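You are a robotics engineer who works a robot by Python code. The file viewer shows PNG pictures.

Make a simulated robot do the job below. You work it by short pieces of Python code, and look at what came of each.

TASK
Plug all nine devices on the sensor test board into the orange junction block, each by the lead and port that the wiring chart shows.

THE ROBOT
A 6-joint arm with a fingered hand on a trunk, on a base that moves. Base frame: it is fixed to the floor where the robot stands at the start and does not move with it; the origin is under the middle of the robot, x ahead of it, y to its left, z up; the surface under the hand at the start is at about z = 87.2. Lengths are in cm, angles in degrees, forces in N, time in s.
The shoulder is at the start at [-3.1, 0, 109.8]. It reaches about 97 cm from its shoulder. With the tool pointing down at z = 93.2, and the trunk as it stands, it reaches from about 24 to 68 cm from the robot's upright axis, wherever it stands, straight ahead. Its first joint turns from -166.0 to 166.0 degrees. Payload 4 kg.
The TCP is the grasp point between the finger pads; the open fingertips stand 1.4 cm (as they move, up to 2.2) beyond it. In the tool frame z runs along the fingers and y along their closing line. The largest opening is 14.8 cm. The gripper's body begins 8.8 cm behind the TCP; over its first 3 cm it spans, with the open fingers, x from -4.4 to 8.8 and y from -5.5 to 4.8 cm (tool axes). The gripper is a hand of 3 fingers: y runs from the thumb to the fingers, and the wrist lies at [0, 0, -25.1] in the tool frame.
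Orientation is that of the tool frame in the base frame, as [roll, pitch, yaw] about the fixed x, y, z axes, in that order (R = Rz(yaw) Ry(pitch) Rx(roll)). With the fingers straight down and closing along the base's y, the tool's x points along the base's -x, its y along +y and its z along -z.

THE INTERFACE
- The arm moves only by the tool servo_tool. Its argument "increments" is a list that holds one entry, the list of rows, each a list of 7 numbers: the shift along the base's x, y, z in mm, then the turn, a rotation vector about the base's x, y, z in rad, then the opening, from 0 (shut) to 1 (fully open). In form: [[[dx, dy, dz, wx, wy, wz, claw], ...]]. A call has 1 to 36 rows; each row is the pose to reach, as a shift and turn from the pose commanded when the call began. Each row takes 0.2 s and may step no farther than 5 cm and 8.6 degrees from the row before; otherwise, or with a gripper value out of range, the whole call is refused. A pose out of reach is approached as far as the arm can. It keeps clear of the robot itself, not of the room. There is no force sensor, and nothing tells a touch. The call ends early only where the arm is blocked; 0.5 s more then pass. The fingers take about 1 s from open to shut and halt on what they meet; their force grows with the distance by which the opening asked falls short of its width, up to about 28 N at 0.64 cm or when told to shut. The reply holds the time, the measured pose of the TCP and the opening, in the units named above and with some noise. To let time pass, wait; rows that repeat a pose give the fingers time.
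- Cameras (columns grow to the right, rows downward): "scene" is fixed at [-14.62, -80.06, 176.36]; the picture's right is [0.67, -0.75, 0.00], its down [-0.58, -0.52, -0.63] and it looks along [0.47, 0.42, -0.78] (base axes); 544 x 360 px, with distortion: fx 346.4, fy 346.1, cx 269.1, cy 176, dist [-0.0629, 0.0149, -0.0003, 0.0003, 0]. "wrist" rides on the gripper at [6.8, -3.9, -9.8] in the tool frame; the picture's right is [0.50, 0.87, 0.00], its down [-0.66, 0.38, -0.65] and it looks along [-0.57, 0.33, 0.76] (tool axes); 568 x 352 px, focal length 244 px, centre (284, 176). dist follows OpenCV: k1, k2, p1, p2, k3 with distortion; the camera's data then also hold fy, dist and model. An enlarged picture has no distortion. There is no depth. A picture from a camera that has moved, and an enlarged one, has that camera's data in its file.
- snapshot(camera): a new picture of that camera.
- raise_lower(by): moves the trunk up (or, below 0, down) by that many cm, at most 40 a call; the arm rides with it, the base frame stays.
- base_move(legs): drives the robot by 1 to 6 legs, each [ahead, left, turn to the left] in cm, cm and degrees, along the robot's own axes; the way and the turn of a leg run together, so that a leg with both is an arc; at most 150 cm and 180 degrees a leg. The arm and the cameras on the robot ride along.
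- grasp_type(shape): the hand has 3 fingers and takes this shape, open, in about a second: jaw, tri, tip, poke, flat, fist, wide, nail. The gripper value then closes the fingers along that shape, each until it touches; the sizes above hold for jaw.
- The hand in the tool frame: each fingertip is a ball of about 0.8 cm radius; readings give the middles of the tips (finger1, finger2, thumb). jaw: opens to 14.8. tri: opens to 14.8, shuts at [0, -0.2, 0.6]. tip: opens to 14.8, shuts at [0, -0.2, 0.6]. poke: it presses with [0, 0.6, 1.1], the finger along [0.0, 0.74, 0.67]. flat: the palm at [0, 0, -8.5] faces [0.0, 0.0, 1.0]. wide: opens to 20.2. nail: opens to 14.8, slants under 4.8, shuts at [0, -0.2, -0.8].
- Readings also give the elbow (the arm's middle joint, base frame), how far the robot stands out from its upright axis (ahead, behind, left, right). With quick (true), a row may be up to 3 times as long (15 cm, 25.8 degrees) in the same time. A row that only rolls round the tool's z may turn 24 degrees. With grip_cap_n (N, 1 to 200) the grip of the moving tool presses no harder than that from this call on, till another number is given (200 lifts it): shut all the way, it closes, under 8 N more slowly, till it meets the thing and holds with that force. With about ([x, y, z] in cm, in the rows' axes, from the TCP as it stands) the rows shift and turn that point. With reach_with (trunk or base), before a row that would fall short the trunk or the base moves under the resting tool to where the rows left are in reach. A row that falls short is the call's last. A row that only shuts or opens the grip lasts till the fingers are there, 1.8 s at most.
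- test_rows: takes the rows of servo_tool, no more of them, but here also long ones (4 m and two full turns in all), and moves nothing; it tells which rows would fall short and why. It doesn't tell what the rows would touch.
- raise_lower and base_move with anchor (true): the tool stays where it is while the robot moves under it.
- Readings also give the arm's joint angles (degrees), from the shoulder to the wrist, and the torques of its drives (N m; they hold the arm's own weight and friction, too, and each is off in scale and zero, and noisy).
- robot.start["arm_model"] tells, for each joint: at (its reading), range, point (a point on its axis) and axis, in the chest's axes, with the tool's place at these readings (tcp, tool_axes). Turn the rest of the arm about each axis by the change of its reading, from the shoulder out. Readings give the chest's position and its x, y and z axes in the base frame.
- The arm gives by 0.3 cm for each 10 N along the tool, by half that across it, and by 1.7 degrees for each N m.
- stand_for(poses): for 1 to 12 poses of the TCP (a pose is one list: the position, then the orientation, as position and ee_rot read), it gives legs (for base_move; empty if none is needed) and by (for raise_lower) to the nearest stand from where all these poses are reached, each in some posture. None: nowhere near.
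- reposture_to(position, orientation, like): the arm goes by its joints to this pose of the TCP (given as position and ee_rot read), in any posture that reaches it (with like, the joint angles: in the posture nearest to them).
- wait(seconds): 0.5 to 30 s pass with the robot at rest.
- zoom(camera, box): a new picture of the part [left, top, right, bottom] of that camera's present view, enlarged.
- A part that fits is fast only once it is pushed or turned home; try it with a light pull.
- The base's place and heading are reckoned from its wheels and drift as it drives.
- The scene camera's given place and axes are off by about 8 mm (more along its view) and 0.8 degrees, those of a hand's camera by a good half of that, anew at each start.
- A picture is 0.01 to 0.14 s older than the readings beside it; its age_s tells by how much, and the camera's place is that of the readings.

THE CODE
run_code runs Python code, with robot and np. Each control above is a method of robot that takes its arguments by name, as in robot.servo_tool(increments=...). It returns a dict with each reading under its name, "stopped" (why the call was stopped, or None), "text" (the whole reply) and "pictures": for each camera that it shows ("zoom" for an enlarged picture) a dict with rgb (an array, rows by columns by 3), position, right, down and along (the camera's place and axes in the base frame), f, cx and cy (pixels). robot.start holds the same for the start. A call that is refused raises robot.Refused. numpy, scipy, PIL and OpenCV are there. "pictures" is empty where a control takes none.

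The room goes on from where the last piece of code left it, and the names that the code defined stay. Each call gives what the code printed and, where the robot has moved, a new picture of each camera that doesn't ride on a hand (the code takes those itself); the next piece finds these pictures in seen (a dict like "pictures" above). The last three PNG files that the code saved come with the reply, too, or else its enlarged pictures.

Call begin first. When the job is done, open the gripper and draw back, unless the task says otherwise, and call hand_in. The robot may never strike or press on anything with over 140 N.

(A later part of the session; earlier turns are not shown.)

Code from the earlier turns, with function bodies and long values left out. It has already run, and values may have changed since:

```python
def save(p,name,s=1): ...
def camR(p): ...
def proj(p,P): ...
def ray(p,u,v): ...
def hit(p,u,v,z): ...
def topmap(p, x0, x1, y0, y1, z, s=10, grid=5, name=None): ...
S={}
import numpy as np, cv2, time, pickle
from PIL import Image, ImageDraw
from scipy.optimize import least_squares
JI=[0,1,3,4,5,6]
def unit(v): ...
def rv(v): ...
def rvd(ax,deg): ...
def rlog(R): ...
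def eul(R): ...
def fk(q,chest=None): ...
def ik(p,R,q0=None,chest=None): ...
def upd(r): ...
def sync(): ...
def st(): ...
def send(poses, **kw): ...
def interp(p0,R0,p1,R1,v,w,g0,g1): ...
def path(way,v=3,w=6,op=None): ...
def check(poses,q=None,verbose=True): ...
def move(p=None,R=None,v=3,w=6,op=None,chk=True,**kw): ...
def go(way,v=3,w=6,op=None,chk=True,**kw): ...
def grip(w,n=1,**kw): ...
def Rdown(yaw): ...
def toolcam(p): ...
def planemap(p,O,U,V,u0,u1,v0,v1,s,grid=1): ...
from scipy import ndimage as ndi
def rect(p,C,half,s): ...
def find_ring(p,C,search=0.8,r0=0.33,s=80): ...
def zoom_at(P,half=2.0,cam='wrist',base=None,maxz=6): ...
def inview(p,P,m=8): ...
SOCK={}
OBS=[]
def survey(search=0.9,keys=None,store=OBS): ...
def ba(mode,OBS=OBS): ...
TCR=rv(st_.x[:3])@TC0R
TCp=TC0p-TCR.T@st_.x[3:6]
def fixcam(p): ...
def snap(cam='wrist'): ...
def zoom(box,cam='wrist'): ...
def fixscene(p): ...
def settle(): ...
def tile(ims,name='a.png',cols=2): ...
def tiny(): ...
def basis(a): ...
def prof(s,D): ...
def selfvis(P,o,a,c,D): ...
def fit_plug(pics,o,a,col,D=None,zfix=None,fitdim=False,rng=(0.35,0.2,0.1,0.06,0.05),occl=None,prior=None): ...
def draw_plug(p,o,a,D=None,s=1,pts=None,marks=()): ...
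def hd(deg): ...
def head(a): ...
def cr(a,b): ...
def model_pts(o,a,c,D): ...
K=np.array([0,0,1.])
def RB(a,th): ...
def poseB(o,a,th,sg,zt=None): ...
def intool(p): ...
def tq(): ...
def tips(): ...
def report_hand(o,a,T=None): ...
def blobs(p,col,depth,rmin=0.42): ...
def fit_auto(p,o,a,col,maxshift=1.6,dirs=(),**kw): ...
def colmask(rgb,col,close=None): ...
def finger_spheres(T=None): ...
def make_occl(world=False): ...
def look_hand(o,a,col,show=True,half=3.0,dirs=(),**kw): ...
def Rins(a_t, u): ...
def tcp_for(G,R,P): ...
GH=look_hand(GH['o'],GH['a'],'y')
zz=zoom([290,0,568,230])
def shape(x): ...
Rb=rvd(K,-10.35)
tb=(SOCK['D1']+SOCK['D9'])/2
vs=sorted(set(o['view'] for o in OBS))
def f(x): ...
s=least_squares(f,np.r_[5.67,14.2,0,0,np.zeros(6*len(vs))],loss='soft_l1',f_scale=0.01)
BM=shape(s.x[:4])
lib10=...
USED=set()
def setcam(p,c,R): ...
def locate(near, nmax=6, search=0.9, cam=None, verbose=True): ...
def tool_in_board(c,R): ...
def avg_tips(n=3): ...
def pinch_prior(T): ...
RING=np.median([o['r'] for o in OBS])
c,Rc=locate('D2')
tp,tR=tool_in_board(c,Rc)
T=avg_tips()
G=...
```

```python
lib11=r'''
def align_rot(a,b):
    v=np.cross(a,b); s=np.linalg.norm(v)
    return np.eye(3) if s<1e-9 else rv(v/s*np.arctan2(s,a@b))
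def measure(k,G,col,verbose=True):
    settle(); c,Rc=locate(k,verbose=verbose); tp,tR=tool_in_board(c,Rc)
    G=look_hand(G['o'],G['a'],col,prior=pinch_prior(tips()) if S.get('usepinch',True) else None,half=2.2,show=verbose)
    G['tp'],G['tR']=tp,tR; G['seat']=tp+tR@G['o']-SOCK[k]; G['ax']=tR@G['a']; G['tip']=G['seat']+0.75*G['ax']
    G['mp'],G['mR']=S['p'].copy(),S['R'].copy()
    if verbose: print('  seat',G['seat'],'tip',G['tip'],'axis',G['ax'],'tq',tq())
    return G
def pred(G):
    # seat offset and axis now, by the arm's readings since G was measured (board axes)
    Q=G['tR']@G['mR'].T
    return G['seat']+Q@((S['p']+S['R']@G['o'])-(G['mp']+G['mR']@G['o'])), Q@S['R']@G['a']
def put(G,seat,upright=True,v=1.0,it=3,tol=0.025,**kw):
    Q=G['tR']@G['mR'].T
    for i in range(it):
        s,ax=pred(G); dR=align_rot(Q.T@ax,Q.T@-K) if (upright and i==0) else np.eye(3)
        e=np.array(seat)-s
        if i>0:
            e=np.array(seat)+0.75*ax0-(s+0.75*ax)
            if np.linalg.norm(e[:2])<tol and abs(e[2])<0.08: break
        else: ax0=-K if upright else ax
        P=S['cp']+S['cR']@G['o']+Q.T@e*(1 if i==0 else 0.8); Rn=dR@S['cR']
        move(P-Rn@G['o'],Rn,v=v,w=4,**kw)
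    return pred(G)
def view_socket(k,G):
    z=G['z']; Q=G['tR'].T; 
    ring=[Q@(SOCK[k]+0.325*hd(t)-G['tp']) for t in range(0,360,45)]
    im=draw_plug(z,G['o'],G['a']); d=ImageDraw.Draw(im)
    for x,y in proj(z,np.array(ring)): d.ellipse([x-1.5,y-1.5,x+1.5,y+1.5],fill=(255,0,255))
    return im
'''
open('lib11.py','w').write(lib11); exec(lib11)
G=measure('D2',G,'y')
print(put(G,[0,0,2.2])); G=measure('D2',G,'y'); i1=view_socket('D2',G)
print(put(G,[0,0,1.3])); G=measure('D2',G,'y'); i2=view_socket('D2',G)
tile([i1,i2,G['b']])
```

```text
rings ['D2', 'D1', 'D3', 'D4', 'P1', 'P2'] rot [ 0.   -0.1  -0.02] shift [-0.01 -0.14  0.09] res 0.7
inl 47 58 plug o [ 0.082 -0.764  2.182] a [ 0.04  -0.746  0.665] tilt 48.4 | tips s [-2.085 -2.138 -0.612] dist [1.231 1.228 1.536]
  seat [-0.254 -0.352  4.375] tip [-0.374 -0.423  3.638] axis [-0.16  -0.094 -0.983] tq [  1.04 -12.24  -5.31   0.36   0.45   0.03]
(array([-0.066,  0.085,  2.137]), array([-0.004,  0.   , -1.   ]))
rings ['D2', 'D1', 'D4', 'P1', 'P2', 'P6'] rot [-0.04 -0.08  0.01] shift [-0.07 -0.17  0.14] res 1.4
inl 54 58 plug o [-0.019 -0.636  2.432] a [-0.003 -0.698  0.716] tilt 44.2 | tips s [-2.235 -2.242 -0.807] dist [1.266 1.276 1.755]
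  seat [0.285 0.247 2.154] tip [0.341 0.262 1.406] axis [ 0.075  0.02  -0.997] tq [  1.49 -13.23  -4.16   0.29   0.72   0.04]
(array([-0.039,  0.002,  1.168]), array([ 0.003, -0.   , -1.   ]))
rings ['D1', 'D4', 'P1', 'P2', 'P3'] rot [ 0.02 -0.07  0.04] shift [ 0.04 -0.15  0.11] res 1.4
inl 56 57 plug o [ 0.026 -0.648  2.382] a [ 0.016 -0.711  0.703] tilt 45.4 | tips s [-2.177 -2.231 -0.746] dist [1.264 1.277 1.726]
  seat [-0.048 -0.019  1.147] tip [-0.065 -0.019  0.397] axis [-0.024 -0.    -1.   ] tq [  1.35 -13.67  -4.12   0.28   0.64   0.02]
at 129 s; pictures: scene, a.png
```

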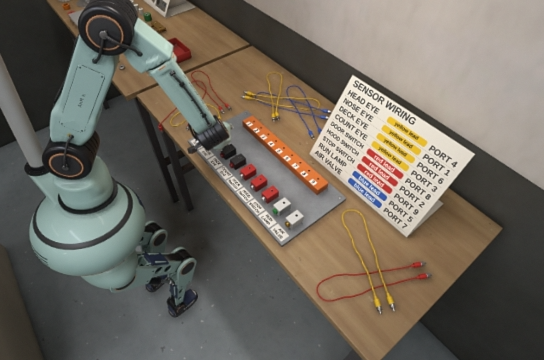

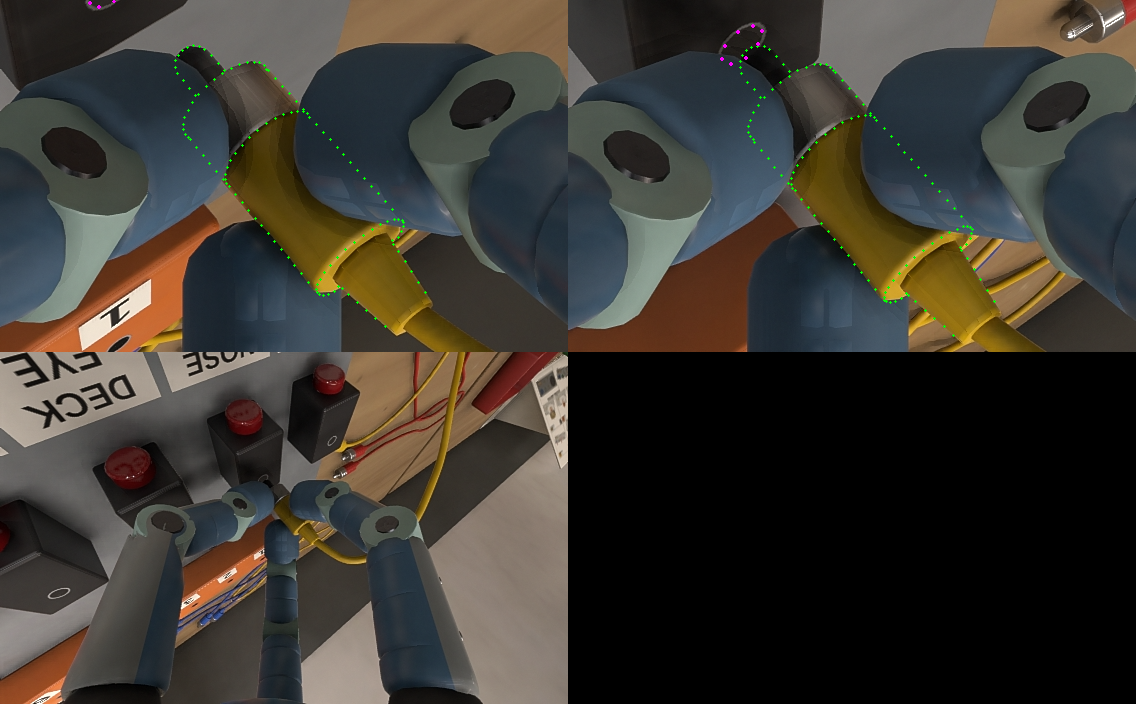

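```python
def force():
    # rough external force at the tool from torque change
    q=np.array(S['r']['joint angles']); p,_,pts=fk(q); J=[]
    for i in JI:
        q2=q.copy(); q2[i]+=0.1; J.append((fk(q2)[0]-p)/np.radians(0.1)/100)
    return np.linalg.lstsq(np.array(J),-(tq()-S['tq0']),rcond=None)[0]
print(put(G,[0.01,0,1.15],upright=False)); S['tq0']=tq()
for i in range(5):
    move(S['cp']-[0,0,0.15],None); s_,ax=pred(G); print(s_,tq(),force(),tips().ravel())
G=measure('D2',G,'y'); tile([view_socket('D2',G),G['z']])
```

```text
(array([0.213, 0.08 , 1.107]), array([-0.024, -0.   , -1.   ]))
[0.003 0.08  1.027] [  1.2  -13.08  -4.39   0.27   0.6    0.03] [-1.111  0.013  1.576] [ 1.21  0.68  0.6  -1.23  0.66  0.56  0.02 -1.33  0.63]
[0.065 0.007 0.947] [  1.23 -13.19  -3.75   0.27   0.63   0.  ] [ 0.365 -0.326  0.864] [ 1.21  0.68  0.6  -1.23  0.66  0.56  0.02 -1.33  0.63]
[0.055 0.117 0.767] [  1.44 -12.67  -3.65   0.21   0.37  -0.01] [0.418 0.17  2.239] [ 1.21  0.68  0.6  -1.23  0.66  0.56  0.02 -1.33  0.63]
[-0.036  0.214  0.579] [  1.37 -12.66  -3.46   0.07   0.18   0.02] [0.771 0.087 2.371] [ 1.21  0.68  0.6  -1.23  0.79  0.56  0.02 -1.33  0.63]
[-0.007 -0.157  0.499] [  1.39 -11.39  -3.38  -0.03  -0.15   0.05] [-0.168  0.356  5.788] [ 1.21  0.68  0.6  -1.07  0.78  0.68  0.02 -1.33  0.63]
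rings ['D1', 'D4', 'P1', 'P2', 'P3'] rot [ 0.01 -0.05  0.06] shift [ 0.04 -0.11  0.08] res 2.7
inl 51 55 plug o [ 0.068 -0.563  2.3  ] a [-0.01  -0.695  0.719] tilt 44.0 | tips s [-2.098 -2.167 -0.668] dist [1.157 1.154 1.713]
  seat [-0.035  0.01   0.605] tip [-0.025  0.009 -0.145] axis [ 0.014 -0.001 -1.   ] tq [  1.06 -12.02  -3.35  -0.02  -0.11   0.03]
at 134 s; pictures: scene, a.png
```

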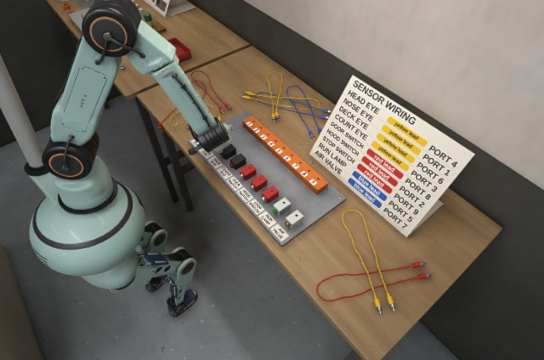

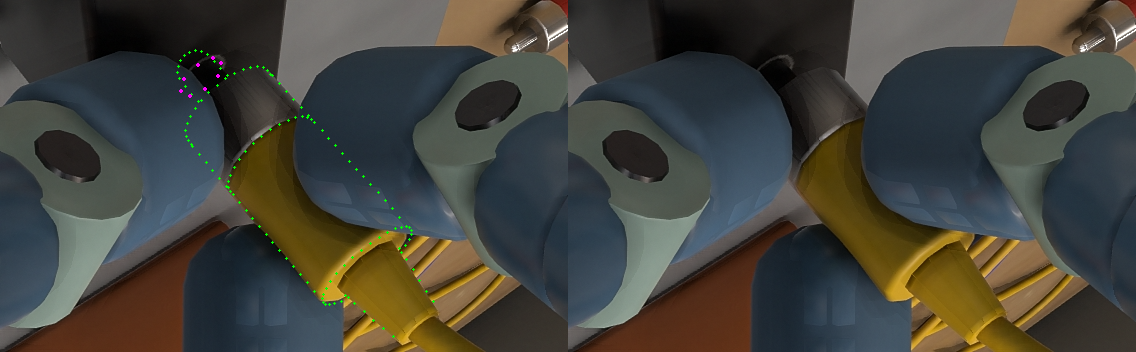

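```python
for i in range(4):
    move(S['cp']-[0,0,0.15],None); s_,ax=pred(G); print(s_,tq(),force(),tips().ravel())
G=measure('D2',G,'y'); tile([view_socket('D2',G),G['z']])
```

```text
[0.055 0.15  0.585] [  1.48 -11.09  -2.52  -0.11  -0.31  -0.01] [1.524 0.138 6.082] [ 1.21  0.68  0.6  -1.13  0.75  0.57  0.02 -1.33  0.63]
[0.047 0.178 0.409] [  1.41 -10.75  -2.39  -0.29  -0.57  -0.01] [1.484 0.147 7.12 ] [ 1.16  0.65  0.59 -1.13  0.75  0.57  0.02 -1.33  0.63]
[-0.02   0.241  0.391] [ 1.31 -9.93 -1.84 -0.38 -0.93 -0.01] [ 1.734 -0.051  9.245] [ 1.13  0.82  0.59 -1.13  0.75  0.57  0.02 -1.33  0.63]
[-0.011  0.08   0.291] [ 0.9  -9.43 -1.83 -0.56 -1.3   0.05] [ 0.71  -0.437 11.112] [ 1.21  0.82  0.5  -1.17  0.83  0.62  0.02 -1.33  0.63]
rings ['D1', 'D4', 'P2', 'P3'] rot [-0.01 -0.2   0.06] shift [ 0.01 -0.11  0.07] res 1.0
inl 42 47 plug o [ 0.151 -0.576  2.129] a [ 0.071 -0.758  0.648] tilt 49.6 | tips s [-2.04  -2.111 -0.409] dist [1.25  1.248 1.632]
  seat [-0.227 -0.043  0.337] tip [-0.308 -0.05  -0.409] axis [-0.108 -0.01  -0.994] tq [ 0.76 -9.54 -1.8  -0.54 -1.3   0.05]
at 137 s; pictures: scene, a.png
```

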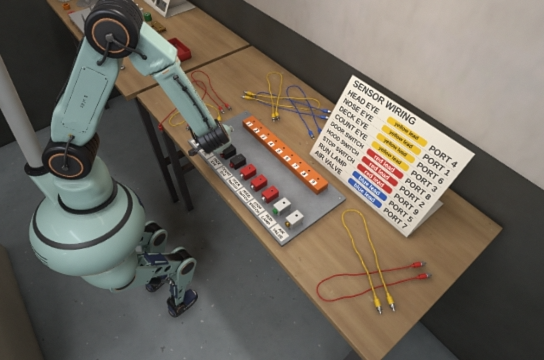

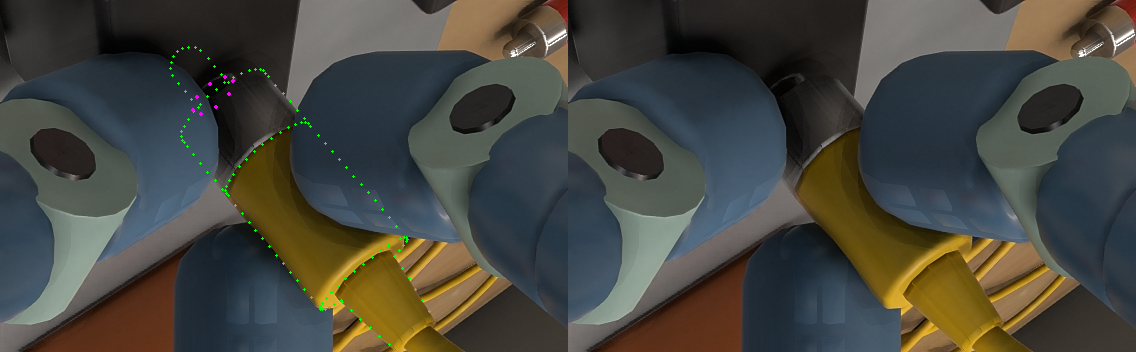

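```python
def swing(deg,step=2.5):
    m=(tips()[0]+tips()[1])/2; P=S['cp']+S['cR']@m; n=int(np.ceil(abs(deg)/step)); ps=[]
    for i in range(1,n+1):
        R=S['cR']@rvd([1,0,0],deg*i/n); ps.append((P-R@m,R,S['g']))
    send(ps)
move(S['cp']+[0,0,0.4],None); print(force())
swing(20); settle(); st(); print(S['p']-S['cp'],tips().ravel())
a2=rvd([1,0,0],-20)@unit([0,-.7,.714]); m=(tips()[0]+tips()[1])/2
G['a']=a2; G['o']=m+2.15*a2
G=measure('D2',G,'y'); tile([view_socket('D2',G),G['z'],zoom_at(SOCK['D2'],5,'scene')])
```

```text
[ 0.442 -0.048  5.008]
p [37.23, -11.71, 92.83] rot [155.2, 0.1, 135.7] w 1.14 q [31.1, 13.6, 0.0, 128.1, 53.1, 36.8, -121.4] t 140.3 stop None
[ 0.154 -0.067  0.021] [ 1.2   0.76  0.54 -1.29  0.68  0.57  0.02 -1.33  0.63]
rings ['D1', 'D4', 'P2', 'P3', 'P7'] rot [-0.04 -0.1   0.08] shift [-0.02 -0.04  0.05] res 0.5
inl 56 60 plug o [-0.125  0.027  2.742] a [-0.035 -0.453  0.891] tilt 27.0 | tips s [-2.34  -2.19  -1.272] dist [1.291 1.305 2.169]
  seat [0.17  0.066 0.198] tip [ 0.169  0.025 -0.551] axis [-0.001 -0.054 -0.999] tq [  1.54 -13.06  -5.17   0.14   0.09   0.03]
at 141 s; pictures: scene, a.png
```

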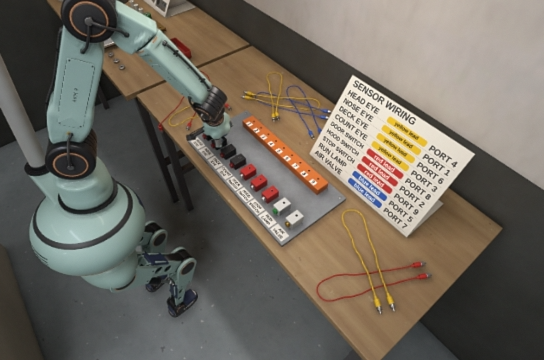

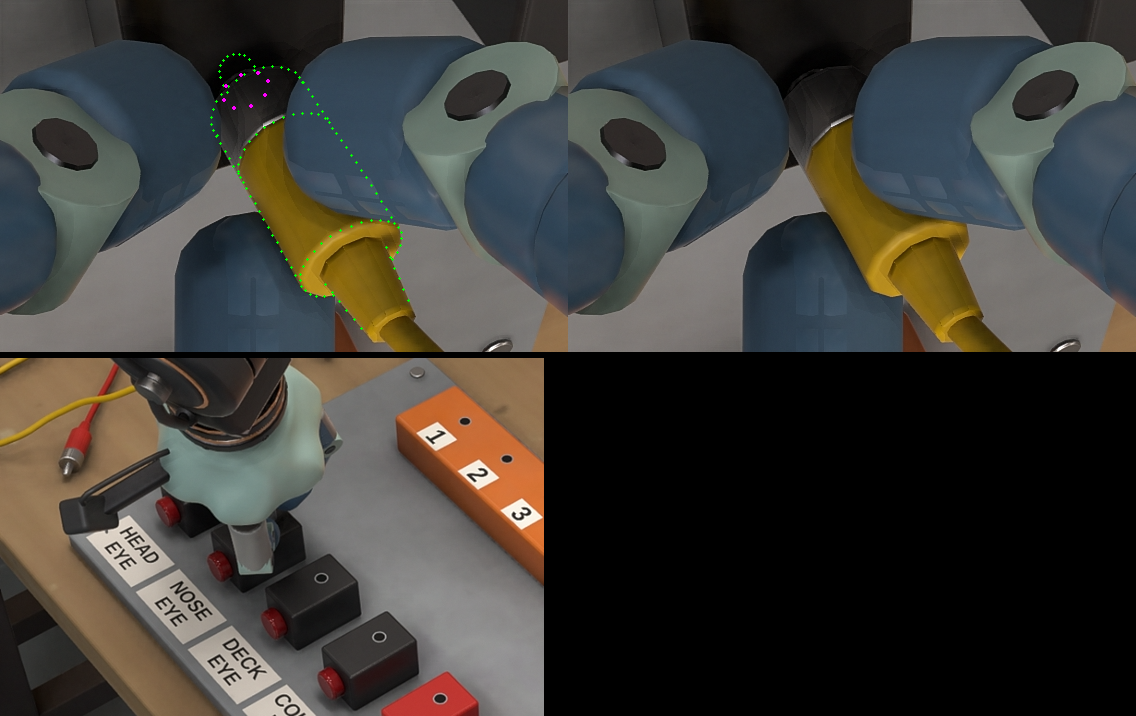

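```python
lib12=r'''
def force():
    q=np.array(S['r']['joint angles']); p,_,pts=fk(q); J=[]
    for i in JI:
        q2=q.copy(); q2[i]+=0.1; J.append((fk(q2)[0]-p)/np.radians(0.1)/100)
    W=np.array([1,1,1,2.5,2.5,2.5])
    return np.linalg.lstsq(np.array(J)*W[:,None],-(tq()-S['tq0'])*W,rcond=None)[0]
def gap(k,col,h0=0.2,verbose=True,relocate=True,cam=None):
    # height of the collar over the socket, plug taken as centred in it
    if relocate: c,Rc=locate(k,verbose=verbose)
    b=S['locb']; c,Rc=S['loc']; z=setcam(zoom_at(SOCK[k]+[0,0,1.4],2.3,base=b),c,Rc); tp,tR=tool_in_board(c,Rc)
    oc0=make_occl(); oc=lambda P,cc,p: oc0((P-tp)@tR,TCp,p)|(P[:,2]<SOCK[k][2]-.02)
    def pr(o,a):
        x=o+a*((SOCK[k][2]-0.3-o[2])/a[2])-SOCK[k]; return [x[0]*2,x[1]*2,a[0]*.3,a[1]*.3]
    rs=[fit_plug([z],SOCK[k]+[0,0,h],-K,col,occl=oc,prior=pr,rng=(0.2,0.1,0.06,0.04,0.04)) for h in (0,0.2,0.45)]
    F=max(rs,key=lambda r:r['nin']); F['im']=draw_plug(z,F['o'],F['a']); F['z']=z; F['gap']=F['o'][2]-SOCK[k][2]
    F['ot']=tR.T@(F['o']-tp); F['at']=tR.T@F['a']
    if verbose: print('gap',k,np.round(F['o']-SOCK[k],2),'axis',np.round(F['a'],2),'inl',F['nin'],F['nall'],[round(r['o'][2]-SOCK[k][2],2) for r in rs],'pinch s',round(float(((tips()[0]+tips()[1])/2-F['ot'])@F['at']),2))
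    return F
'''
open('lib12.py','w').write(lib12); exec(lib12)
F=gap('D2','y'); S['tq0']=tq(); z0=S['p'][2]
for i in range(6):
    move(S['cp']-[0,0,0.15],None); print(S['p'],force(),tips().ravel())
    if i%2==1: F=gap('D2','y')
tile([F['im'],F['z']])
```

```text
rings ['D1', 'D4', 'P2', 'P3', 'P7'] rot [-0.04 -0.1   0.08] shift [-0.02 -0.04  0.05] res 0.5
gap D2 [0.04 0.04 0.23] axis [-0.06 -0.07 -1.  ] inl 47 50 [np.float64(0.03), np.float64(0.23), np.float64(0.23)] pinch s -2.22
[ 37.1  -11.72  92.67] [0.271 0.021 4.799] [ 1.23  0.68  0.49 -1.29  0.68  0.57  0.02 -1.33  0.63]
[ 37.09 -11.75  92.65] [-0.3   -0.606  6.453] [ 1.19  0.77  0.65 -1.29  0.68  0.57  0.02 -1.33  0.63]
rings ['D1', 'D4', 'P2', 'P3', 'P7'] rot [ 0.01 -0.09  0.  ] shift [ 0.05 -0.01  0.18] res 0.6
gap D2 [0.04 0.04 0.23] axis [-0.07 -0.07 -1.  ] inl 51 57 [np.float64(0.27), np.float64(0.23), np.float64(0.24)] pinch s -2.07
[ 37.17 -11.63  92.59] [0.423 0.1   9.489] [ 1.18  0.75  0.64 -1.2   0.74  0.57  0.02 -1.33  0.63]
[ 37.14 -11.58  92.51] [-0.86  -1.072 11.115] [ 1.18  0.75  0.64 -1.09  0.69  0.62  0.02 -1.33  0.63]
rings ['D1', 'D4', 'P2', 'P3', 'P7'] rot [-0.01 -0.13  0.03] shift [ 0.05 -0.13  0.1 ] res 0.6
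gap D2 [0.02 0.03 0.1 ] axis [-0.06 -0.07 -1.  ] inl 46 52 [np.float64(0.1), np.float64(0.09), np.float64(0.03)] pinch s -1.97
[ 37.22 -11.68  92.31] [-0.059 -0.825 10.823] [ 1.21  0.72  0.59 -1.09  0.69  0.62  0.02 -1.33  0.63]
[ 37.02 -11.57  92.22] [-0.754 -1.902  9.795] [ 1.13  0.62  0.44 -1.09  0.58  0.58  0.02 -1.33  0.63]
rings ['D1', 'D4', 'P2', 'P3', 'P7'] rot [-0.04 -0.07  0.09] shift [ 0.09 -0.16  0.06] res 0.7
gap D2 [-0.    0.03  0.21] axis [ 0.   -0.05 -1.  ] inl 36 40 [np.float64(-0.07), np.float64(-0.13), np.float64(0.21)] pinch s -1.58
at 144 s; pictures: scene, a.png
```

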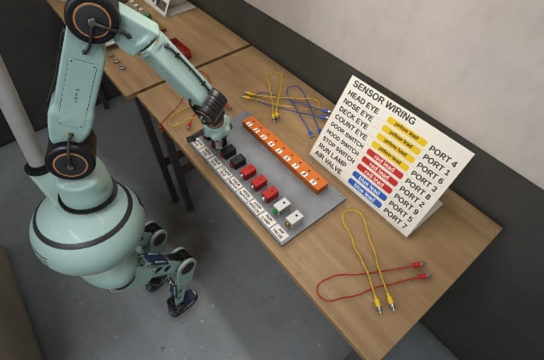

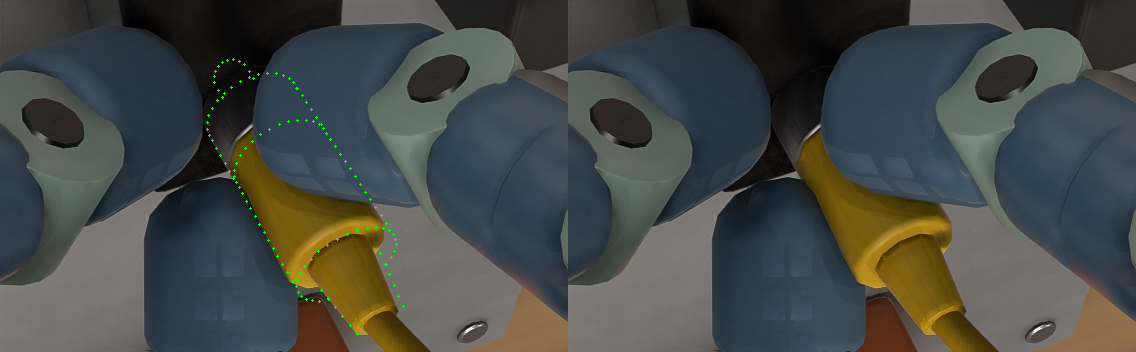

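```python
move(S['cp']+[0,0,0.45],None,op=2.8); grip(2.8,1)
F=gap('D2','y'); tp,tR=tool_in_board(*S['loc']); S['woff']=S['p']-tp; print('woff',S['woff'])
i0=F['im']
Rv=Rdown(45); move(SOCK['D2']+S['woff']+[0,0,3.0],Rv,v=0.5,w=4,op=3.4); settle(); st()
F=gap('D2','y'); print(F['ot'],F['at'])
tile([i0,F['im'],S['locb'],zoom_at(SOCK['D2'],4,'scene')])
```

```text
rings ['D1', 'D4', 'P2', 'P3', 'P7'] rot [-0.02 -0.06  0.04] shift [ 0.03 -0.12  0.09] res 0.7
gap D2 [ 0.02  0.02 -0.05] axis [-0.07 -0.06 -1.  ] inl 73 86 [np.float64(-0.05), np.float64(-0.06), np.float64(0.12)] pinch s -2.15
woff [0.005 0.133 0.113]
p [38.02, -10.89, 93.1] rot [179.9, 0.1, 135.1] w 3.27 q [15.4, 14.2, 0.0, 119.0, 3.9, 38.1, -63.5] t 147.9 stop None
rings ['D5', 'P2', 'P3', 'P4', 'P7'] rot [-0.06 -0.06  0.08] shift [0.09 0.03 0.02] res 0.7
gap D2 [ 0.02  0.02 -0.07] axis [-0.07 -0.04 -1.  ] inl 70 84 [np.float64(-0.09), np.float64(-0.08), np.float64(-0.07)] pinch s -2.44
[ 0.02  -0.136  2.929] [ 0.022 -0.081  0.996]
at 148 s; pictures: scene, a.png
```

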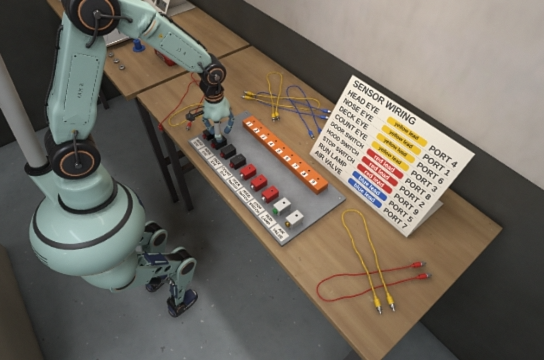

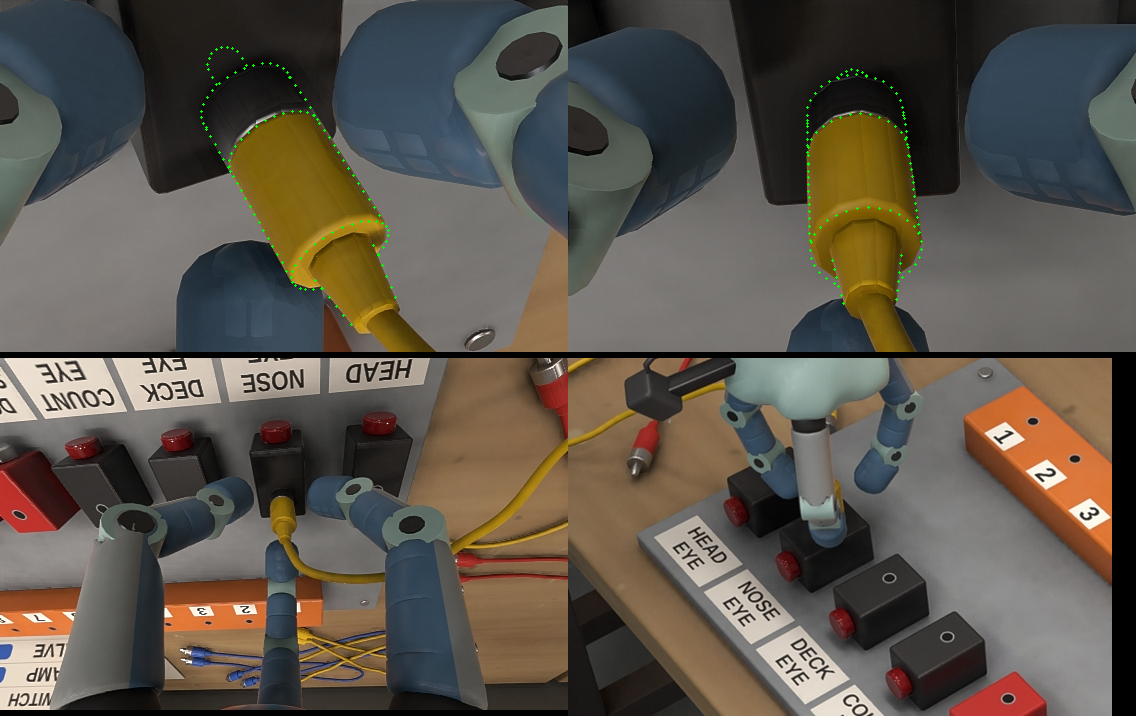

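```python
move(S['cp']-[0,0,0.25],None); S['tq0']=tq()
grip(0,2,grip_cap_n=20); print(S['r']['grip_width'],tips().ravel(),force())
F=gap('D2','y'); i0=F['im']
for i in range(4):
    move(S['cp']-[0,0,0.2],None); print(S['p'],force(),tips().ravel())
F=gap('D2','y'); i1=F['im']
move(S['cp']+[0,0,0.7],None); print(S['p'],force())
grip(3.4,2,grip_cap_n=200)
F=gap('D2','y')
tile([i0,i1,F['im']])
```

```text
0.8 [ 1.11  0.59  0.61 -0.98  0.57  0.64  0.03 -1.06  0.57] [ 0.232  0.598 -2.173]
rings ['D1', 'D3', 'D4', 'P2', 'P3', 'P6'] rot [0.03 0.03 0.08] shift [ 0.13 -0.07  0.04] res 0.4
gap D2 [ 0.01  0.   -0.24] axis [-0.11 -0.03 -0.99] inl 26 32 [np.float64(-0.24), np.float64(-0.24), np.float64(-0.04)] pinch s -2.27
[ 37.98 -10.81  92.83] [-0.531  0.468  2.944] [ 1.11  0.59  0.61 -0.98  0.57  0.64  0.03 -1.06  0.57]
[ 38.   -10.84  92.81] [-0.584  1.807  3.514] [ 1.11  0.59  0.61 -0.98  0.57  0.64  0.03 -1.06  0.57]
[ 37.97 -10.96  92.59] [-2.142  2.381 10.27 ] [ 1.11  0.59  0.61 -0.98  0.57  0.64  0.03 -1.06  0.57]
[ 37.95 -10.96  92.56] [-1.935  0.975 15.315] [ 1.11  0.59  0.61 -1.    0.54  0.53  0.03 -1.06  0.57]
rings ['D1', 'D3', 'D4', 'P2', 'P3', 'P6'] rot [0.06 0.03 0.08] shift [0.11 0.05 0.13] res 0.4
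gap D2 [ 0.01  0.   -0.25] axis [-0.11 -0.02 -0.99] inl 29 33 [np.float64(-0.04), np.float64(-0.25), np.float64(-0.22)] pinch s -2.22
[ 38.03 -10.86  92.73] [-1.169  2.179 -1.486]
rings ['D5', 'P2', 'P3', 'P4', 'P7'] rot [-0.05 -0.09  0.06] shift [ 0.05 -0.13  0.08] res 0.8
gap D2 [0.01 0.01 0.02] axis [-0.01 -0.02 -1.  ] inl 83 100 [np.float64(0.02), np.float64(-0.09), np.float64(-0.09)] pinch s -2.01
at 154 s; pictures: scene, a.png
```

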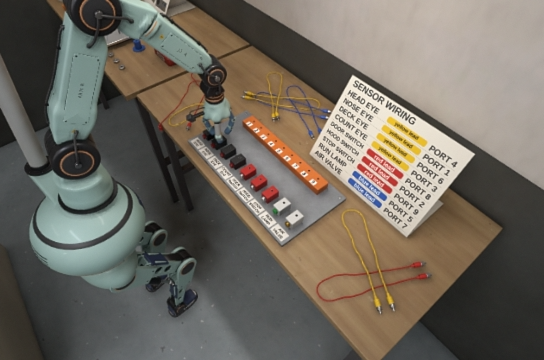

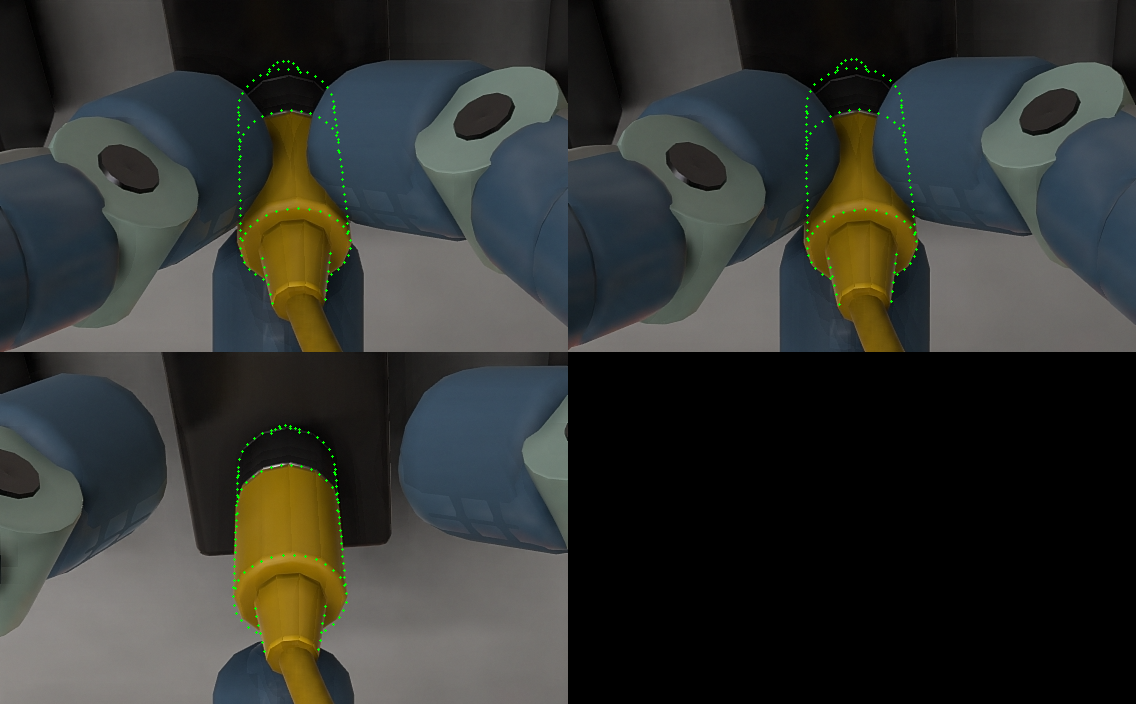

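```python
move(S['cp']-[0,0,0.3],None); move(S['cp']+[0,0,0.2],None); S['tq0']=tq(); print(S['p'])
grip(0,2,grip_cap_n=10); print(S['r']['grip_width'],tips().ravel(),force(),S['p'])
for i in range(4):
    move(S['cp']+[0,0,0.08],None); f_=force(); print(S['p'],f_,tips().ravel())
    if f_[2]<-4: break
F=gap('D2','y'); i1=F['im']
grip(3.4,2,grip_cap_n=200); print(S['p'],force())
F=gap('D2','y')
tile([i1,F['im']])
```

```text
[ 38.14 -10.82  92.56]
0.98 [ 1.09  0.58  0.51 -1.12  0.63  0.48  0.05 -1.15  0.62] [-0.925  0.267 -0.506] [ 38.12 -10.81  92.52]
[ 38.12 -10.81  92.55] [-0.376 -0.096 -2.652] [ 1.09  0.58  0.51 -1.12  0.63  0.48  0.05 -1.15  0.62]
[ 38.12 -10.81  92.55] [-0.96  -0.014 -1.585] [ 1.09  0.58  0.51 -1.12  0.63  0.48  0.05 -1.15  0.62]
[ 38.11 -10.81  92.59] [-1.244  0.124 -3.233] [ 1.09  0.71  0.56 -1.12  0.63  0.48  0.05 -1.15  0.62]
[ 38.09 -10.84  92.6 ] [-0.543  0.207 -4.646] [ 1.17  0.61  0.69 -1.06  0.6   0.59  0.05 -1.15  0.62]
rings ['D1', 'D3', 'D4', 'P2', 'P3', 'P6'] rot [-0.02 -0.08  0.12] shift [ 0.04 -0.14  0.13] res 0.5
gap D2 [ 0.01 -0.   -0.26] axis [-0.1   0.   -0.99] inl 32 36 [np.float64(-0.26), np.float64(-0.26), np.float64(-0.25)] pinch s -2.19
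[ 37.93 -10.9   92.92] [-0.361 -0.066  1.248]
rings ['D5', 'P2', 'P3', 'P4', 'P7'] rot [ 0.   -0.1   0.09] shift [ 0.12 -0.02  0.05] res 0.7
gap D2 [0.   0.01 0.04] axis [ 0.   -0.02 -1.  ] inl 82 100 [np.float64(0.04), np.float64(-0.09), np.float64(-0.09)] pinch s -2.1
at 160 s; pictures: scene, a.png
```

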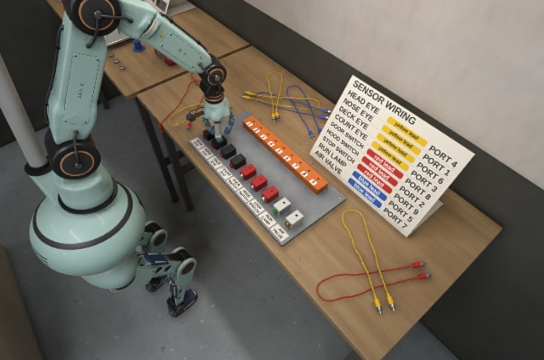

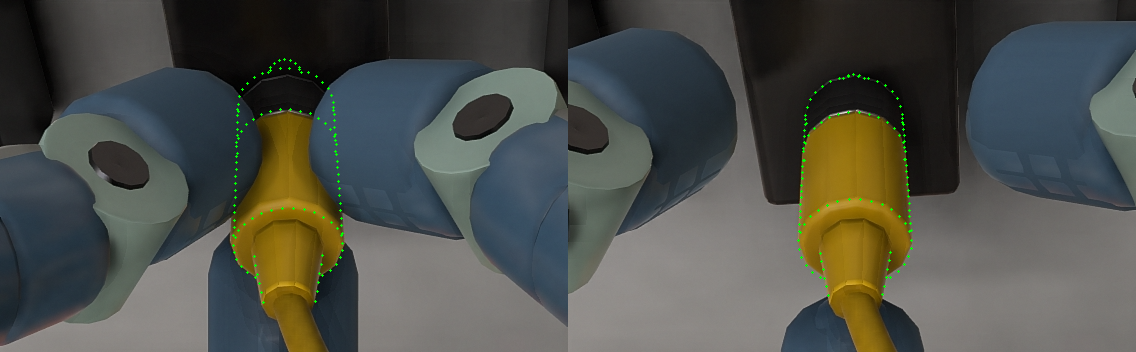

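```python
USED.add('D2')
move(S['cp']+[0,0,12],None,v=1.5,op=5)
move([40,6,113],Rdown(60),op=14.8); settle(); st()
b=snap(); 
lib13=r'''
def mosaic(x0,x1,y0,y1,z,s=20,nx=2,ny=2,grid=5,box=None,cam='wrist'):
    b=snap(cam); H,W=b['rgb'].shape[:2]
    C=proj(b,np.array([[x,y,z] for x in(x0,x1) for y in(y0,y1)]))
    ok=all((np.array([x,y,z])-b['position'])@b['along']>0 for x in(x0,x1) for y in(y0,y1))
    l,t,r_,bt=(max(0,C[:,0].min()),max(0,C[:,1].min()),min(W,C[:,0].max()),min(H,C[:,1].max())) if ok else (0,0,W,H)
    out=np.array(topmap(b,x0,x1,y0,y1,z,s=s,grid=0))
    for i in range(nx):
        for j in range(ny):
            zz=zoom([max(0,l+(r_-l)*i/nx-2),max(0,t+(bt-t)*j/ny-2),min(W,l+(r_-l)*(i+1)/nx+2),min(H,t+(bt-t)*(j+1)/ny+2)],cam)
            im=np.array(topmap(zz,x0,x1,y0,y1,z,s=s,grid=0)); w=dict(zz); w['rgb']=np.full_like(zz['rgb'],255); m=np.array(topmap(w,x0,x1,y0,y1,z,s=s,grid=0))[...,0]>250
            m=ndi.binary_erosion(m,iterations=2); out[m]=im[m]
    im=Image.fromarray(out); d=ImageDraw.Draw(im,'RGBA'); Hh,Ww=out.shape[:2]
    for x in np.arange(np.ceil(x0/grid)*grid,x1,grid):
        d.line([(0,(x1-x)*s),(Ww,(x1-x)*s)],fill=(0,255,255,60)); d.text((2,(x1-x)*s),'%g'%x,fill=(255,255,255,255))
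    for y in np.arange(np.ceil(y0/grid)*grid,y1,grid):
        d.line([((y1-y)*s,0),((y1-y)*s,Hh)],fill=(0,255,255,60)); d.text(((y1-y)*s+2,2),'%g'%y,fill=(255,255,255,255))
    return im
'''
open('lib13.py','w').write(lib13); exec(lib13)
save(b,'a.png',1.5)
save(zoom([150,60,280,160],'scene'),'b.png',1.8)
```

```text
p [40.26, 6.12, 113.05] rot [179.7, -0.1, 150.1] w 14.72 q [-8.8, 0.6, 0.0, 100.3, -1.2, 70.2, -51.0] t 163.9 stop None
at 164 s; pictures: scene, a.png, b.png
```

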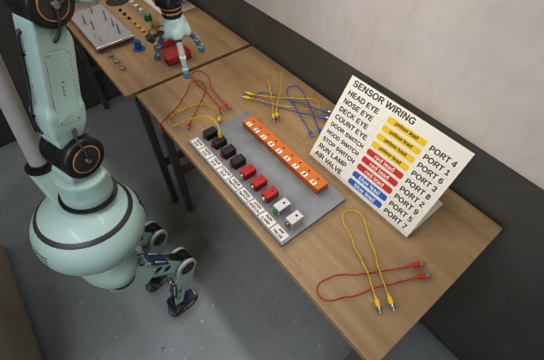

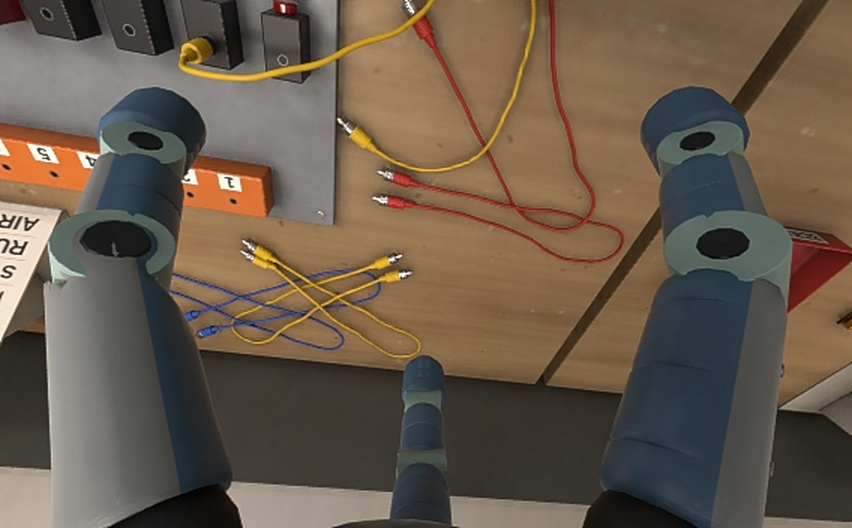

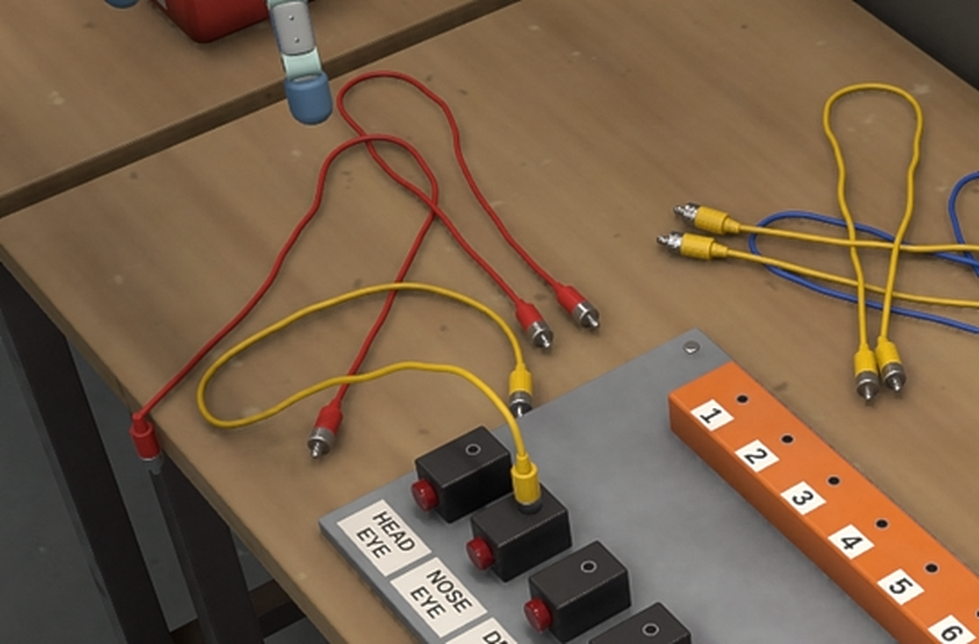

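```python
move([32,10,110],Rdown(60)); settle(); st()
im=mosaic(26,66,-12,32,85.8,s=24,nx=3,ny=2); im.save('a.png')
```

```text
p [32.2, 9.99, 110.0] rot [179.7, -0.1, 150.1] w 14.72 q [-17.8, -8.2, 0.0, 116.7, -2.8, 63.0, -41.3] t 165.6 stop None
at 166 s; pictures: scene, a.png
```

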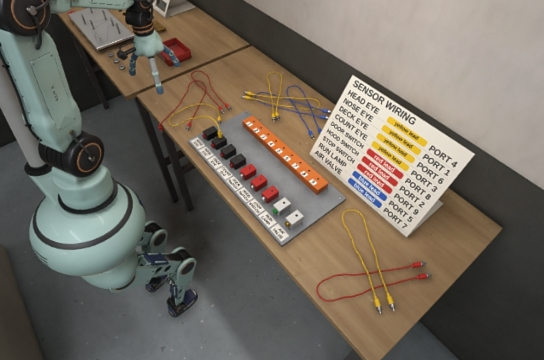

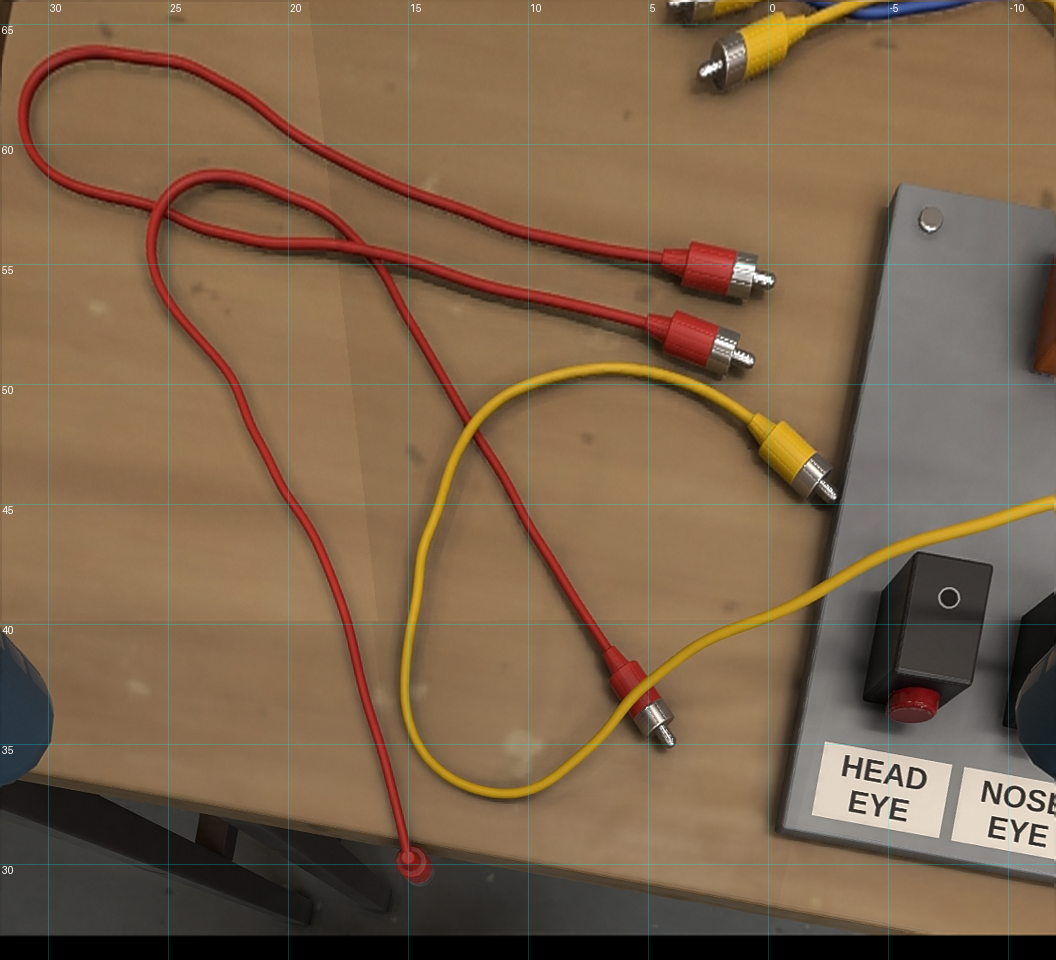

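```python
ZT=86.0
def touch_down(zmin,step=0.12,fmax=3.0,verbose=False):
    move(S['cp']-[0,0,step],None); S['tq0']=tq()
    while S['cp'][2]>zmin:
        move(S['cp']-[0,0,step],None); f_=force()
        if verbose: print(S['p'],f_)
        if f_[2]>fmax: return True
    return False
R=Rdown(112); P=np.array([41.9,18.35,0])
move(P+[0,0,96],R,op=2.6); move(P+[0,0,88.6],R,v=1.5); settle(); st()
b=snap(); z=zoom_at(P+[0,0,86.2],3.5,base=b)
im=topmap(z,38,46,14,23,86.2,s=50,grid=1); d=ImageDraw.Draw(im)
for t in list(S['p']+tips()@S['R'].T)+[S['p']]:
    x,y=(23-t[1])*50,(46-t[0])*50; d.ellipse([x-4,y-4,x+4,y+4],fill=(255,0,255))
tile([z,im])
```

```text
p [41.84, 18.38, 88.46] rot [179.7, 0.0, -157.6] w 2.66 q [-22.6, 26.4, 0.0, 107.6, -5.3, 37.8, -85.7] t 169.8 stop None
at 170 s; pictures: scene, a.png
```

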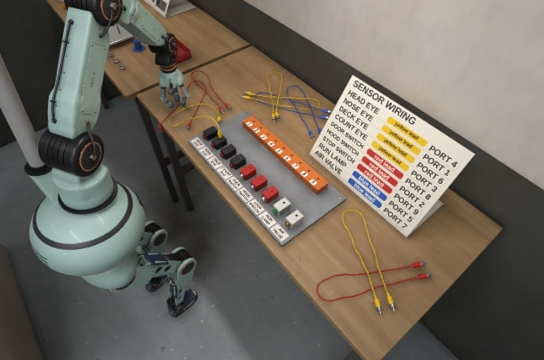

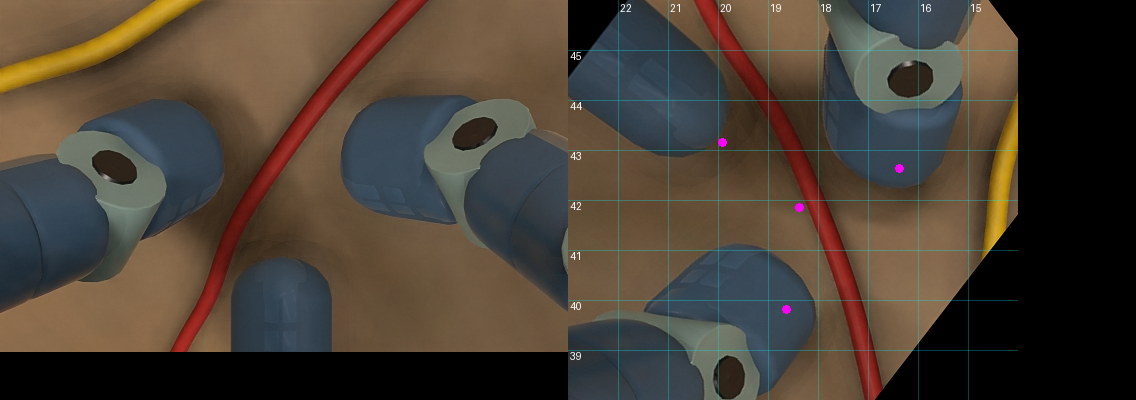

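```python
move([41.97,18.15,87.9],None); print(touch_down(86.9,verbose=True))
move(S['cp']+[0,0,0.1],None); grip(0,2,grip_cap_n=10); print(S['r']['grip_width'],tips().ravel(),force())
move(S['cp']+[0,0,2],None,v=0.5)
i1=zoom([200,90,370,230]); 
tile([i1,zoom_at([38,16,87],12,'scene')])
```

```text
[42.11 18.19 87.56] [-0.303  0.182  0.175]
[42.08 18.11 87.51] [-0.161  0.277  0.168]
[42.07 18.11 87.49] [-0.681  0.226  3.269]
True
0.02 [ 0.67  0.42  0.84 -0.7   0.38  0.79  0.03 -0.54  0.85] [-2.84  -0.772  8.074]
at 176 s; pictures: scene, a.png
```

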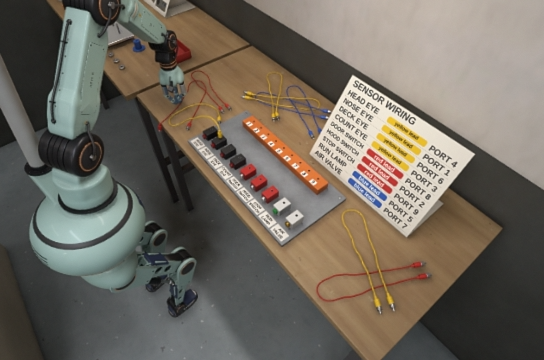

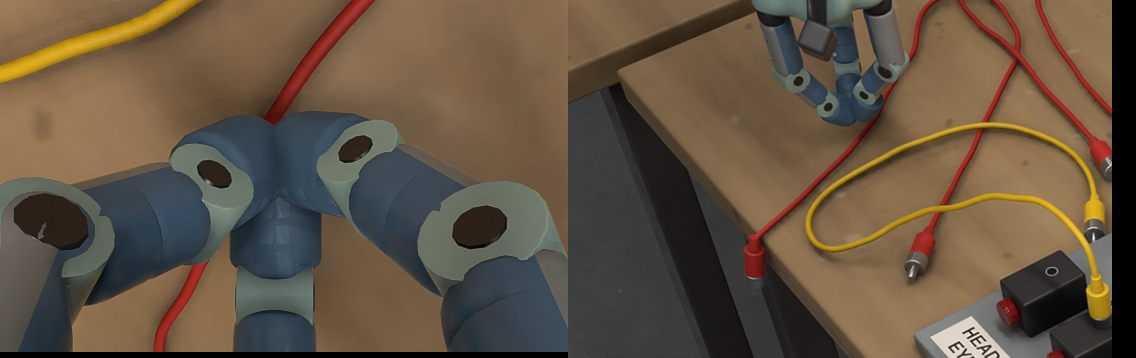

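```python
grip(1.2,2,grip_cap_n=200); settle()
b=snap(); z=zoom_at([42,18.2,86.3],3.5,base=b)
im=topmap(z,38,46,14,23,86.3,s=50,grid=1); d=ImageDraw.Draw(im)
for t in list(S['p']+tips()@S['R'].T)+[S['p']]:
    x,y=(23-t[1])*50,(46-t[0])*50; d.ellipse([x-4,y-4,x+4,y+4],fill=(255,0,255))
tile([z,im]); st()
```

```text
p [42.09, 18.15, 89.49] rot [179.7, 0.0, -157.6] w 1.14 q [-22.4, 25.2, 0.0, 107.4, -5.1, 39.2, -86.3] t 179.5 stop None
at 180 s; pictures: scene, a.png
```

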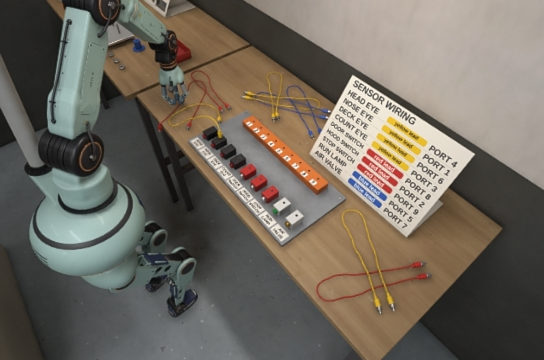

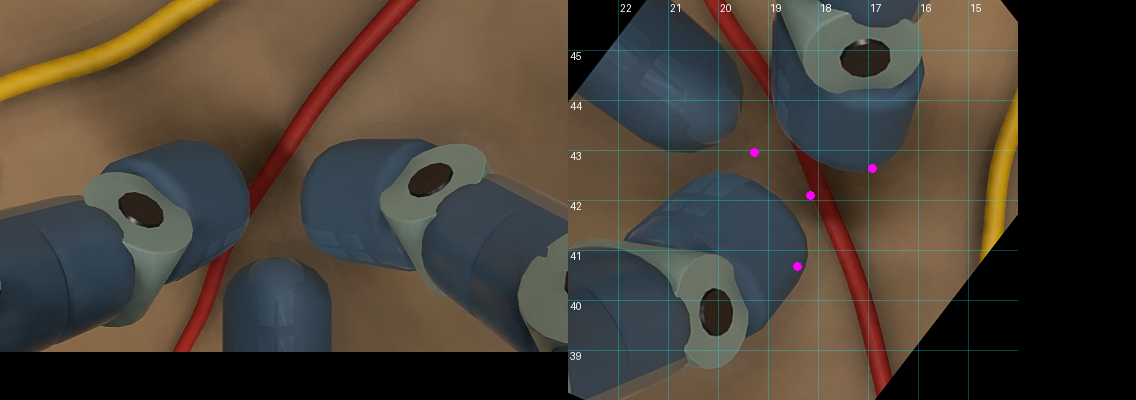

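```python
off=S['p']-S['cp']
move(np.array([42.32,17.41,88.4])-off,None); print(S['p']); print(touch_down(87.2,step=0.1,fmax=3.5,verbose=True))
move(S['cp']+4*hd(22),None,v=0.6); print(S['p'],force())
i1=zoom([200,90,370,230]); 
tile([i1,zoom_at([38,16,87],12,'scene')])
```

```text
[42.32 17.41 88.27]
[42.35 17.38 88.22] [-0.02  -0.042  0.038]
[42.29 17.42 88.14] [ 0.104  0.087 -0.21 ]
[42.31 17.29 87.97] [ 0.123 -0.021 -0.113]
[42.24 17.41 87.84] [ 0.807  0.011 -0.507]
[42.37 17.25 87.59] [ 0.038 -0.036  1.253]
[42.36 17.25 87.59] [0.473 0.085 1.685]
[42.39 17.28 87.58] [0.313 0.34  4.629]
True
[45.98 18.98 87.86] [-1.321 -1.825  1.542]
at 187 s; pictures: scene, a.png
```

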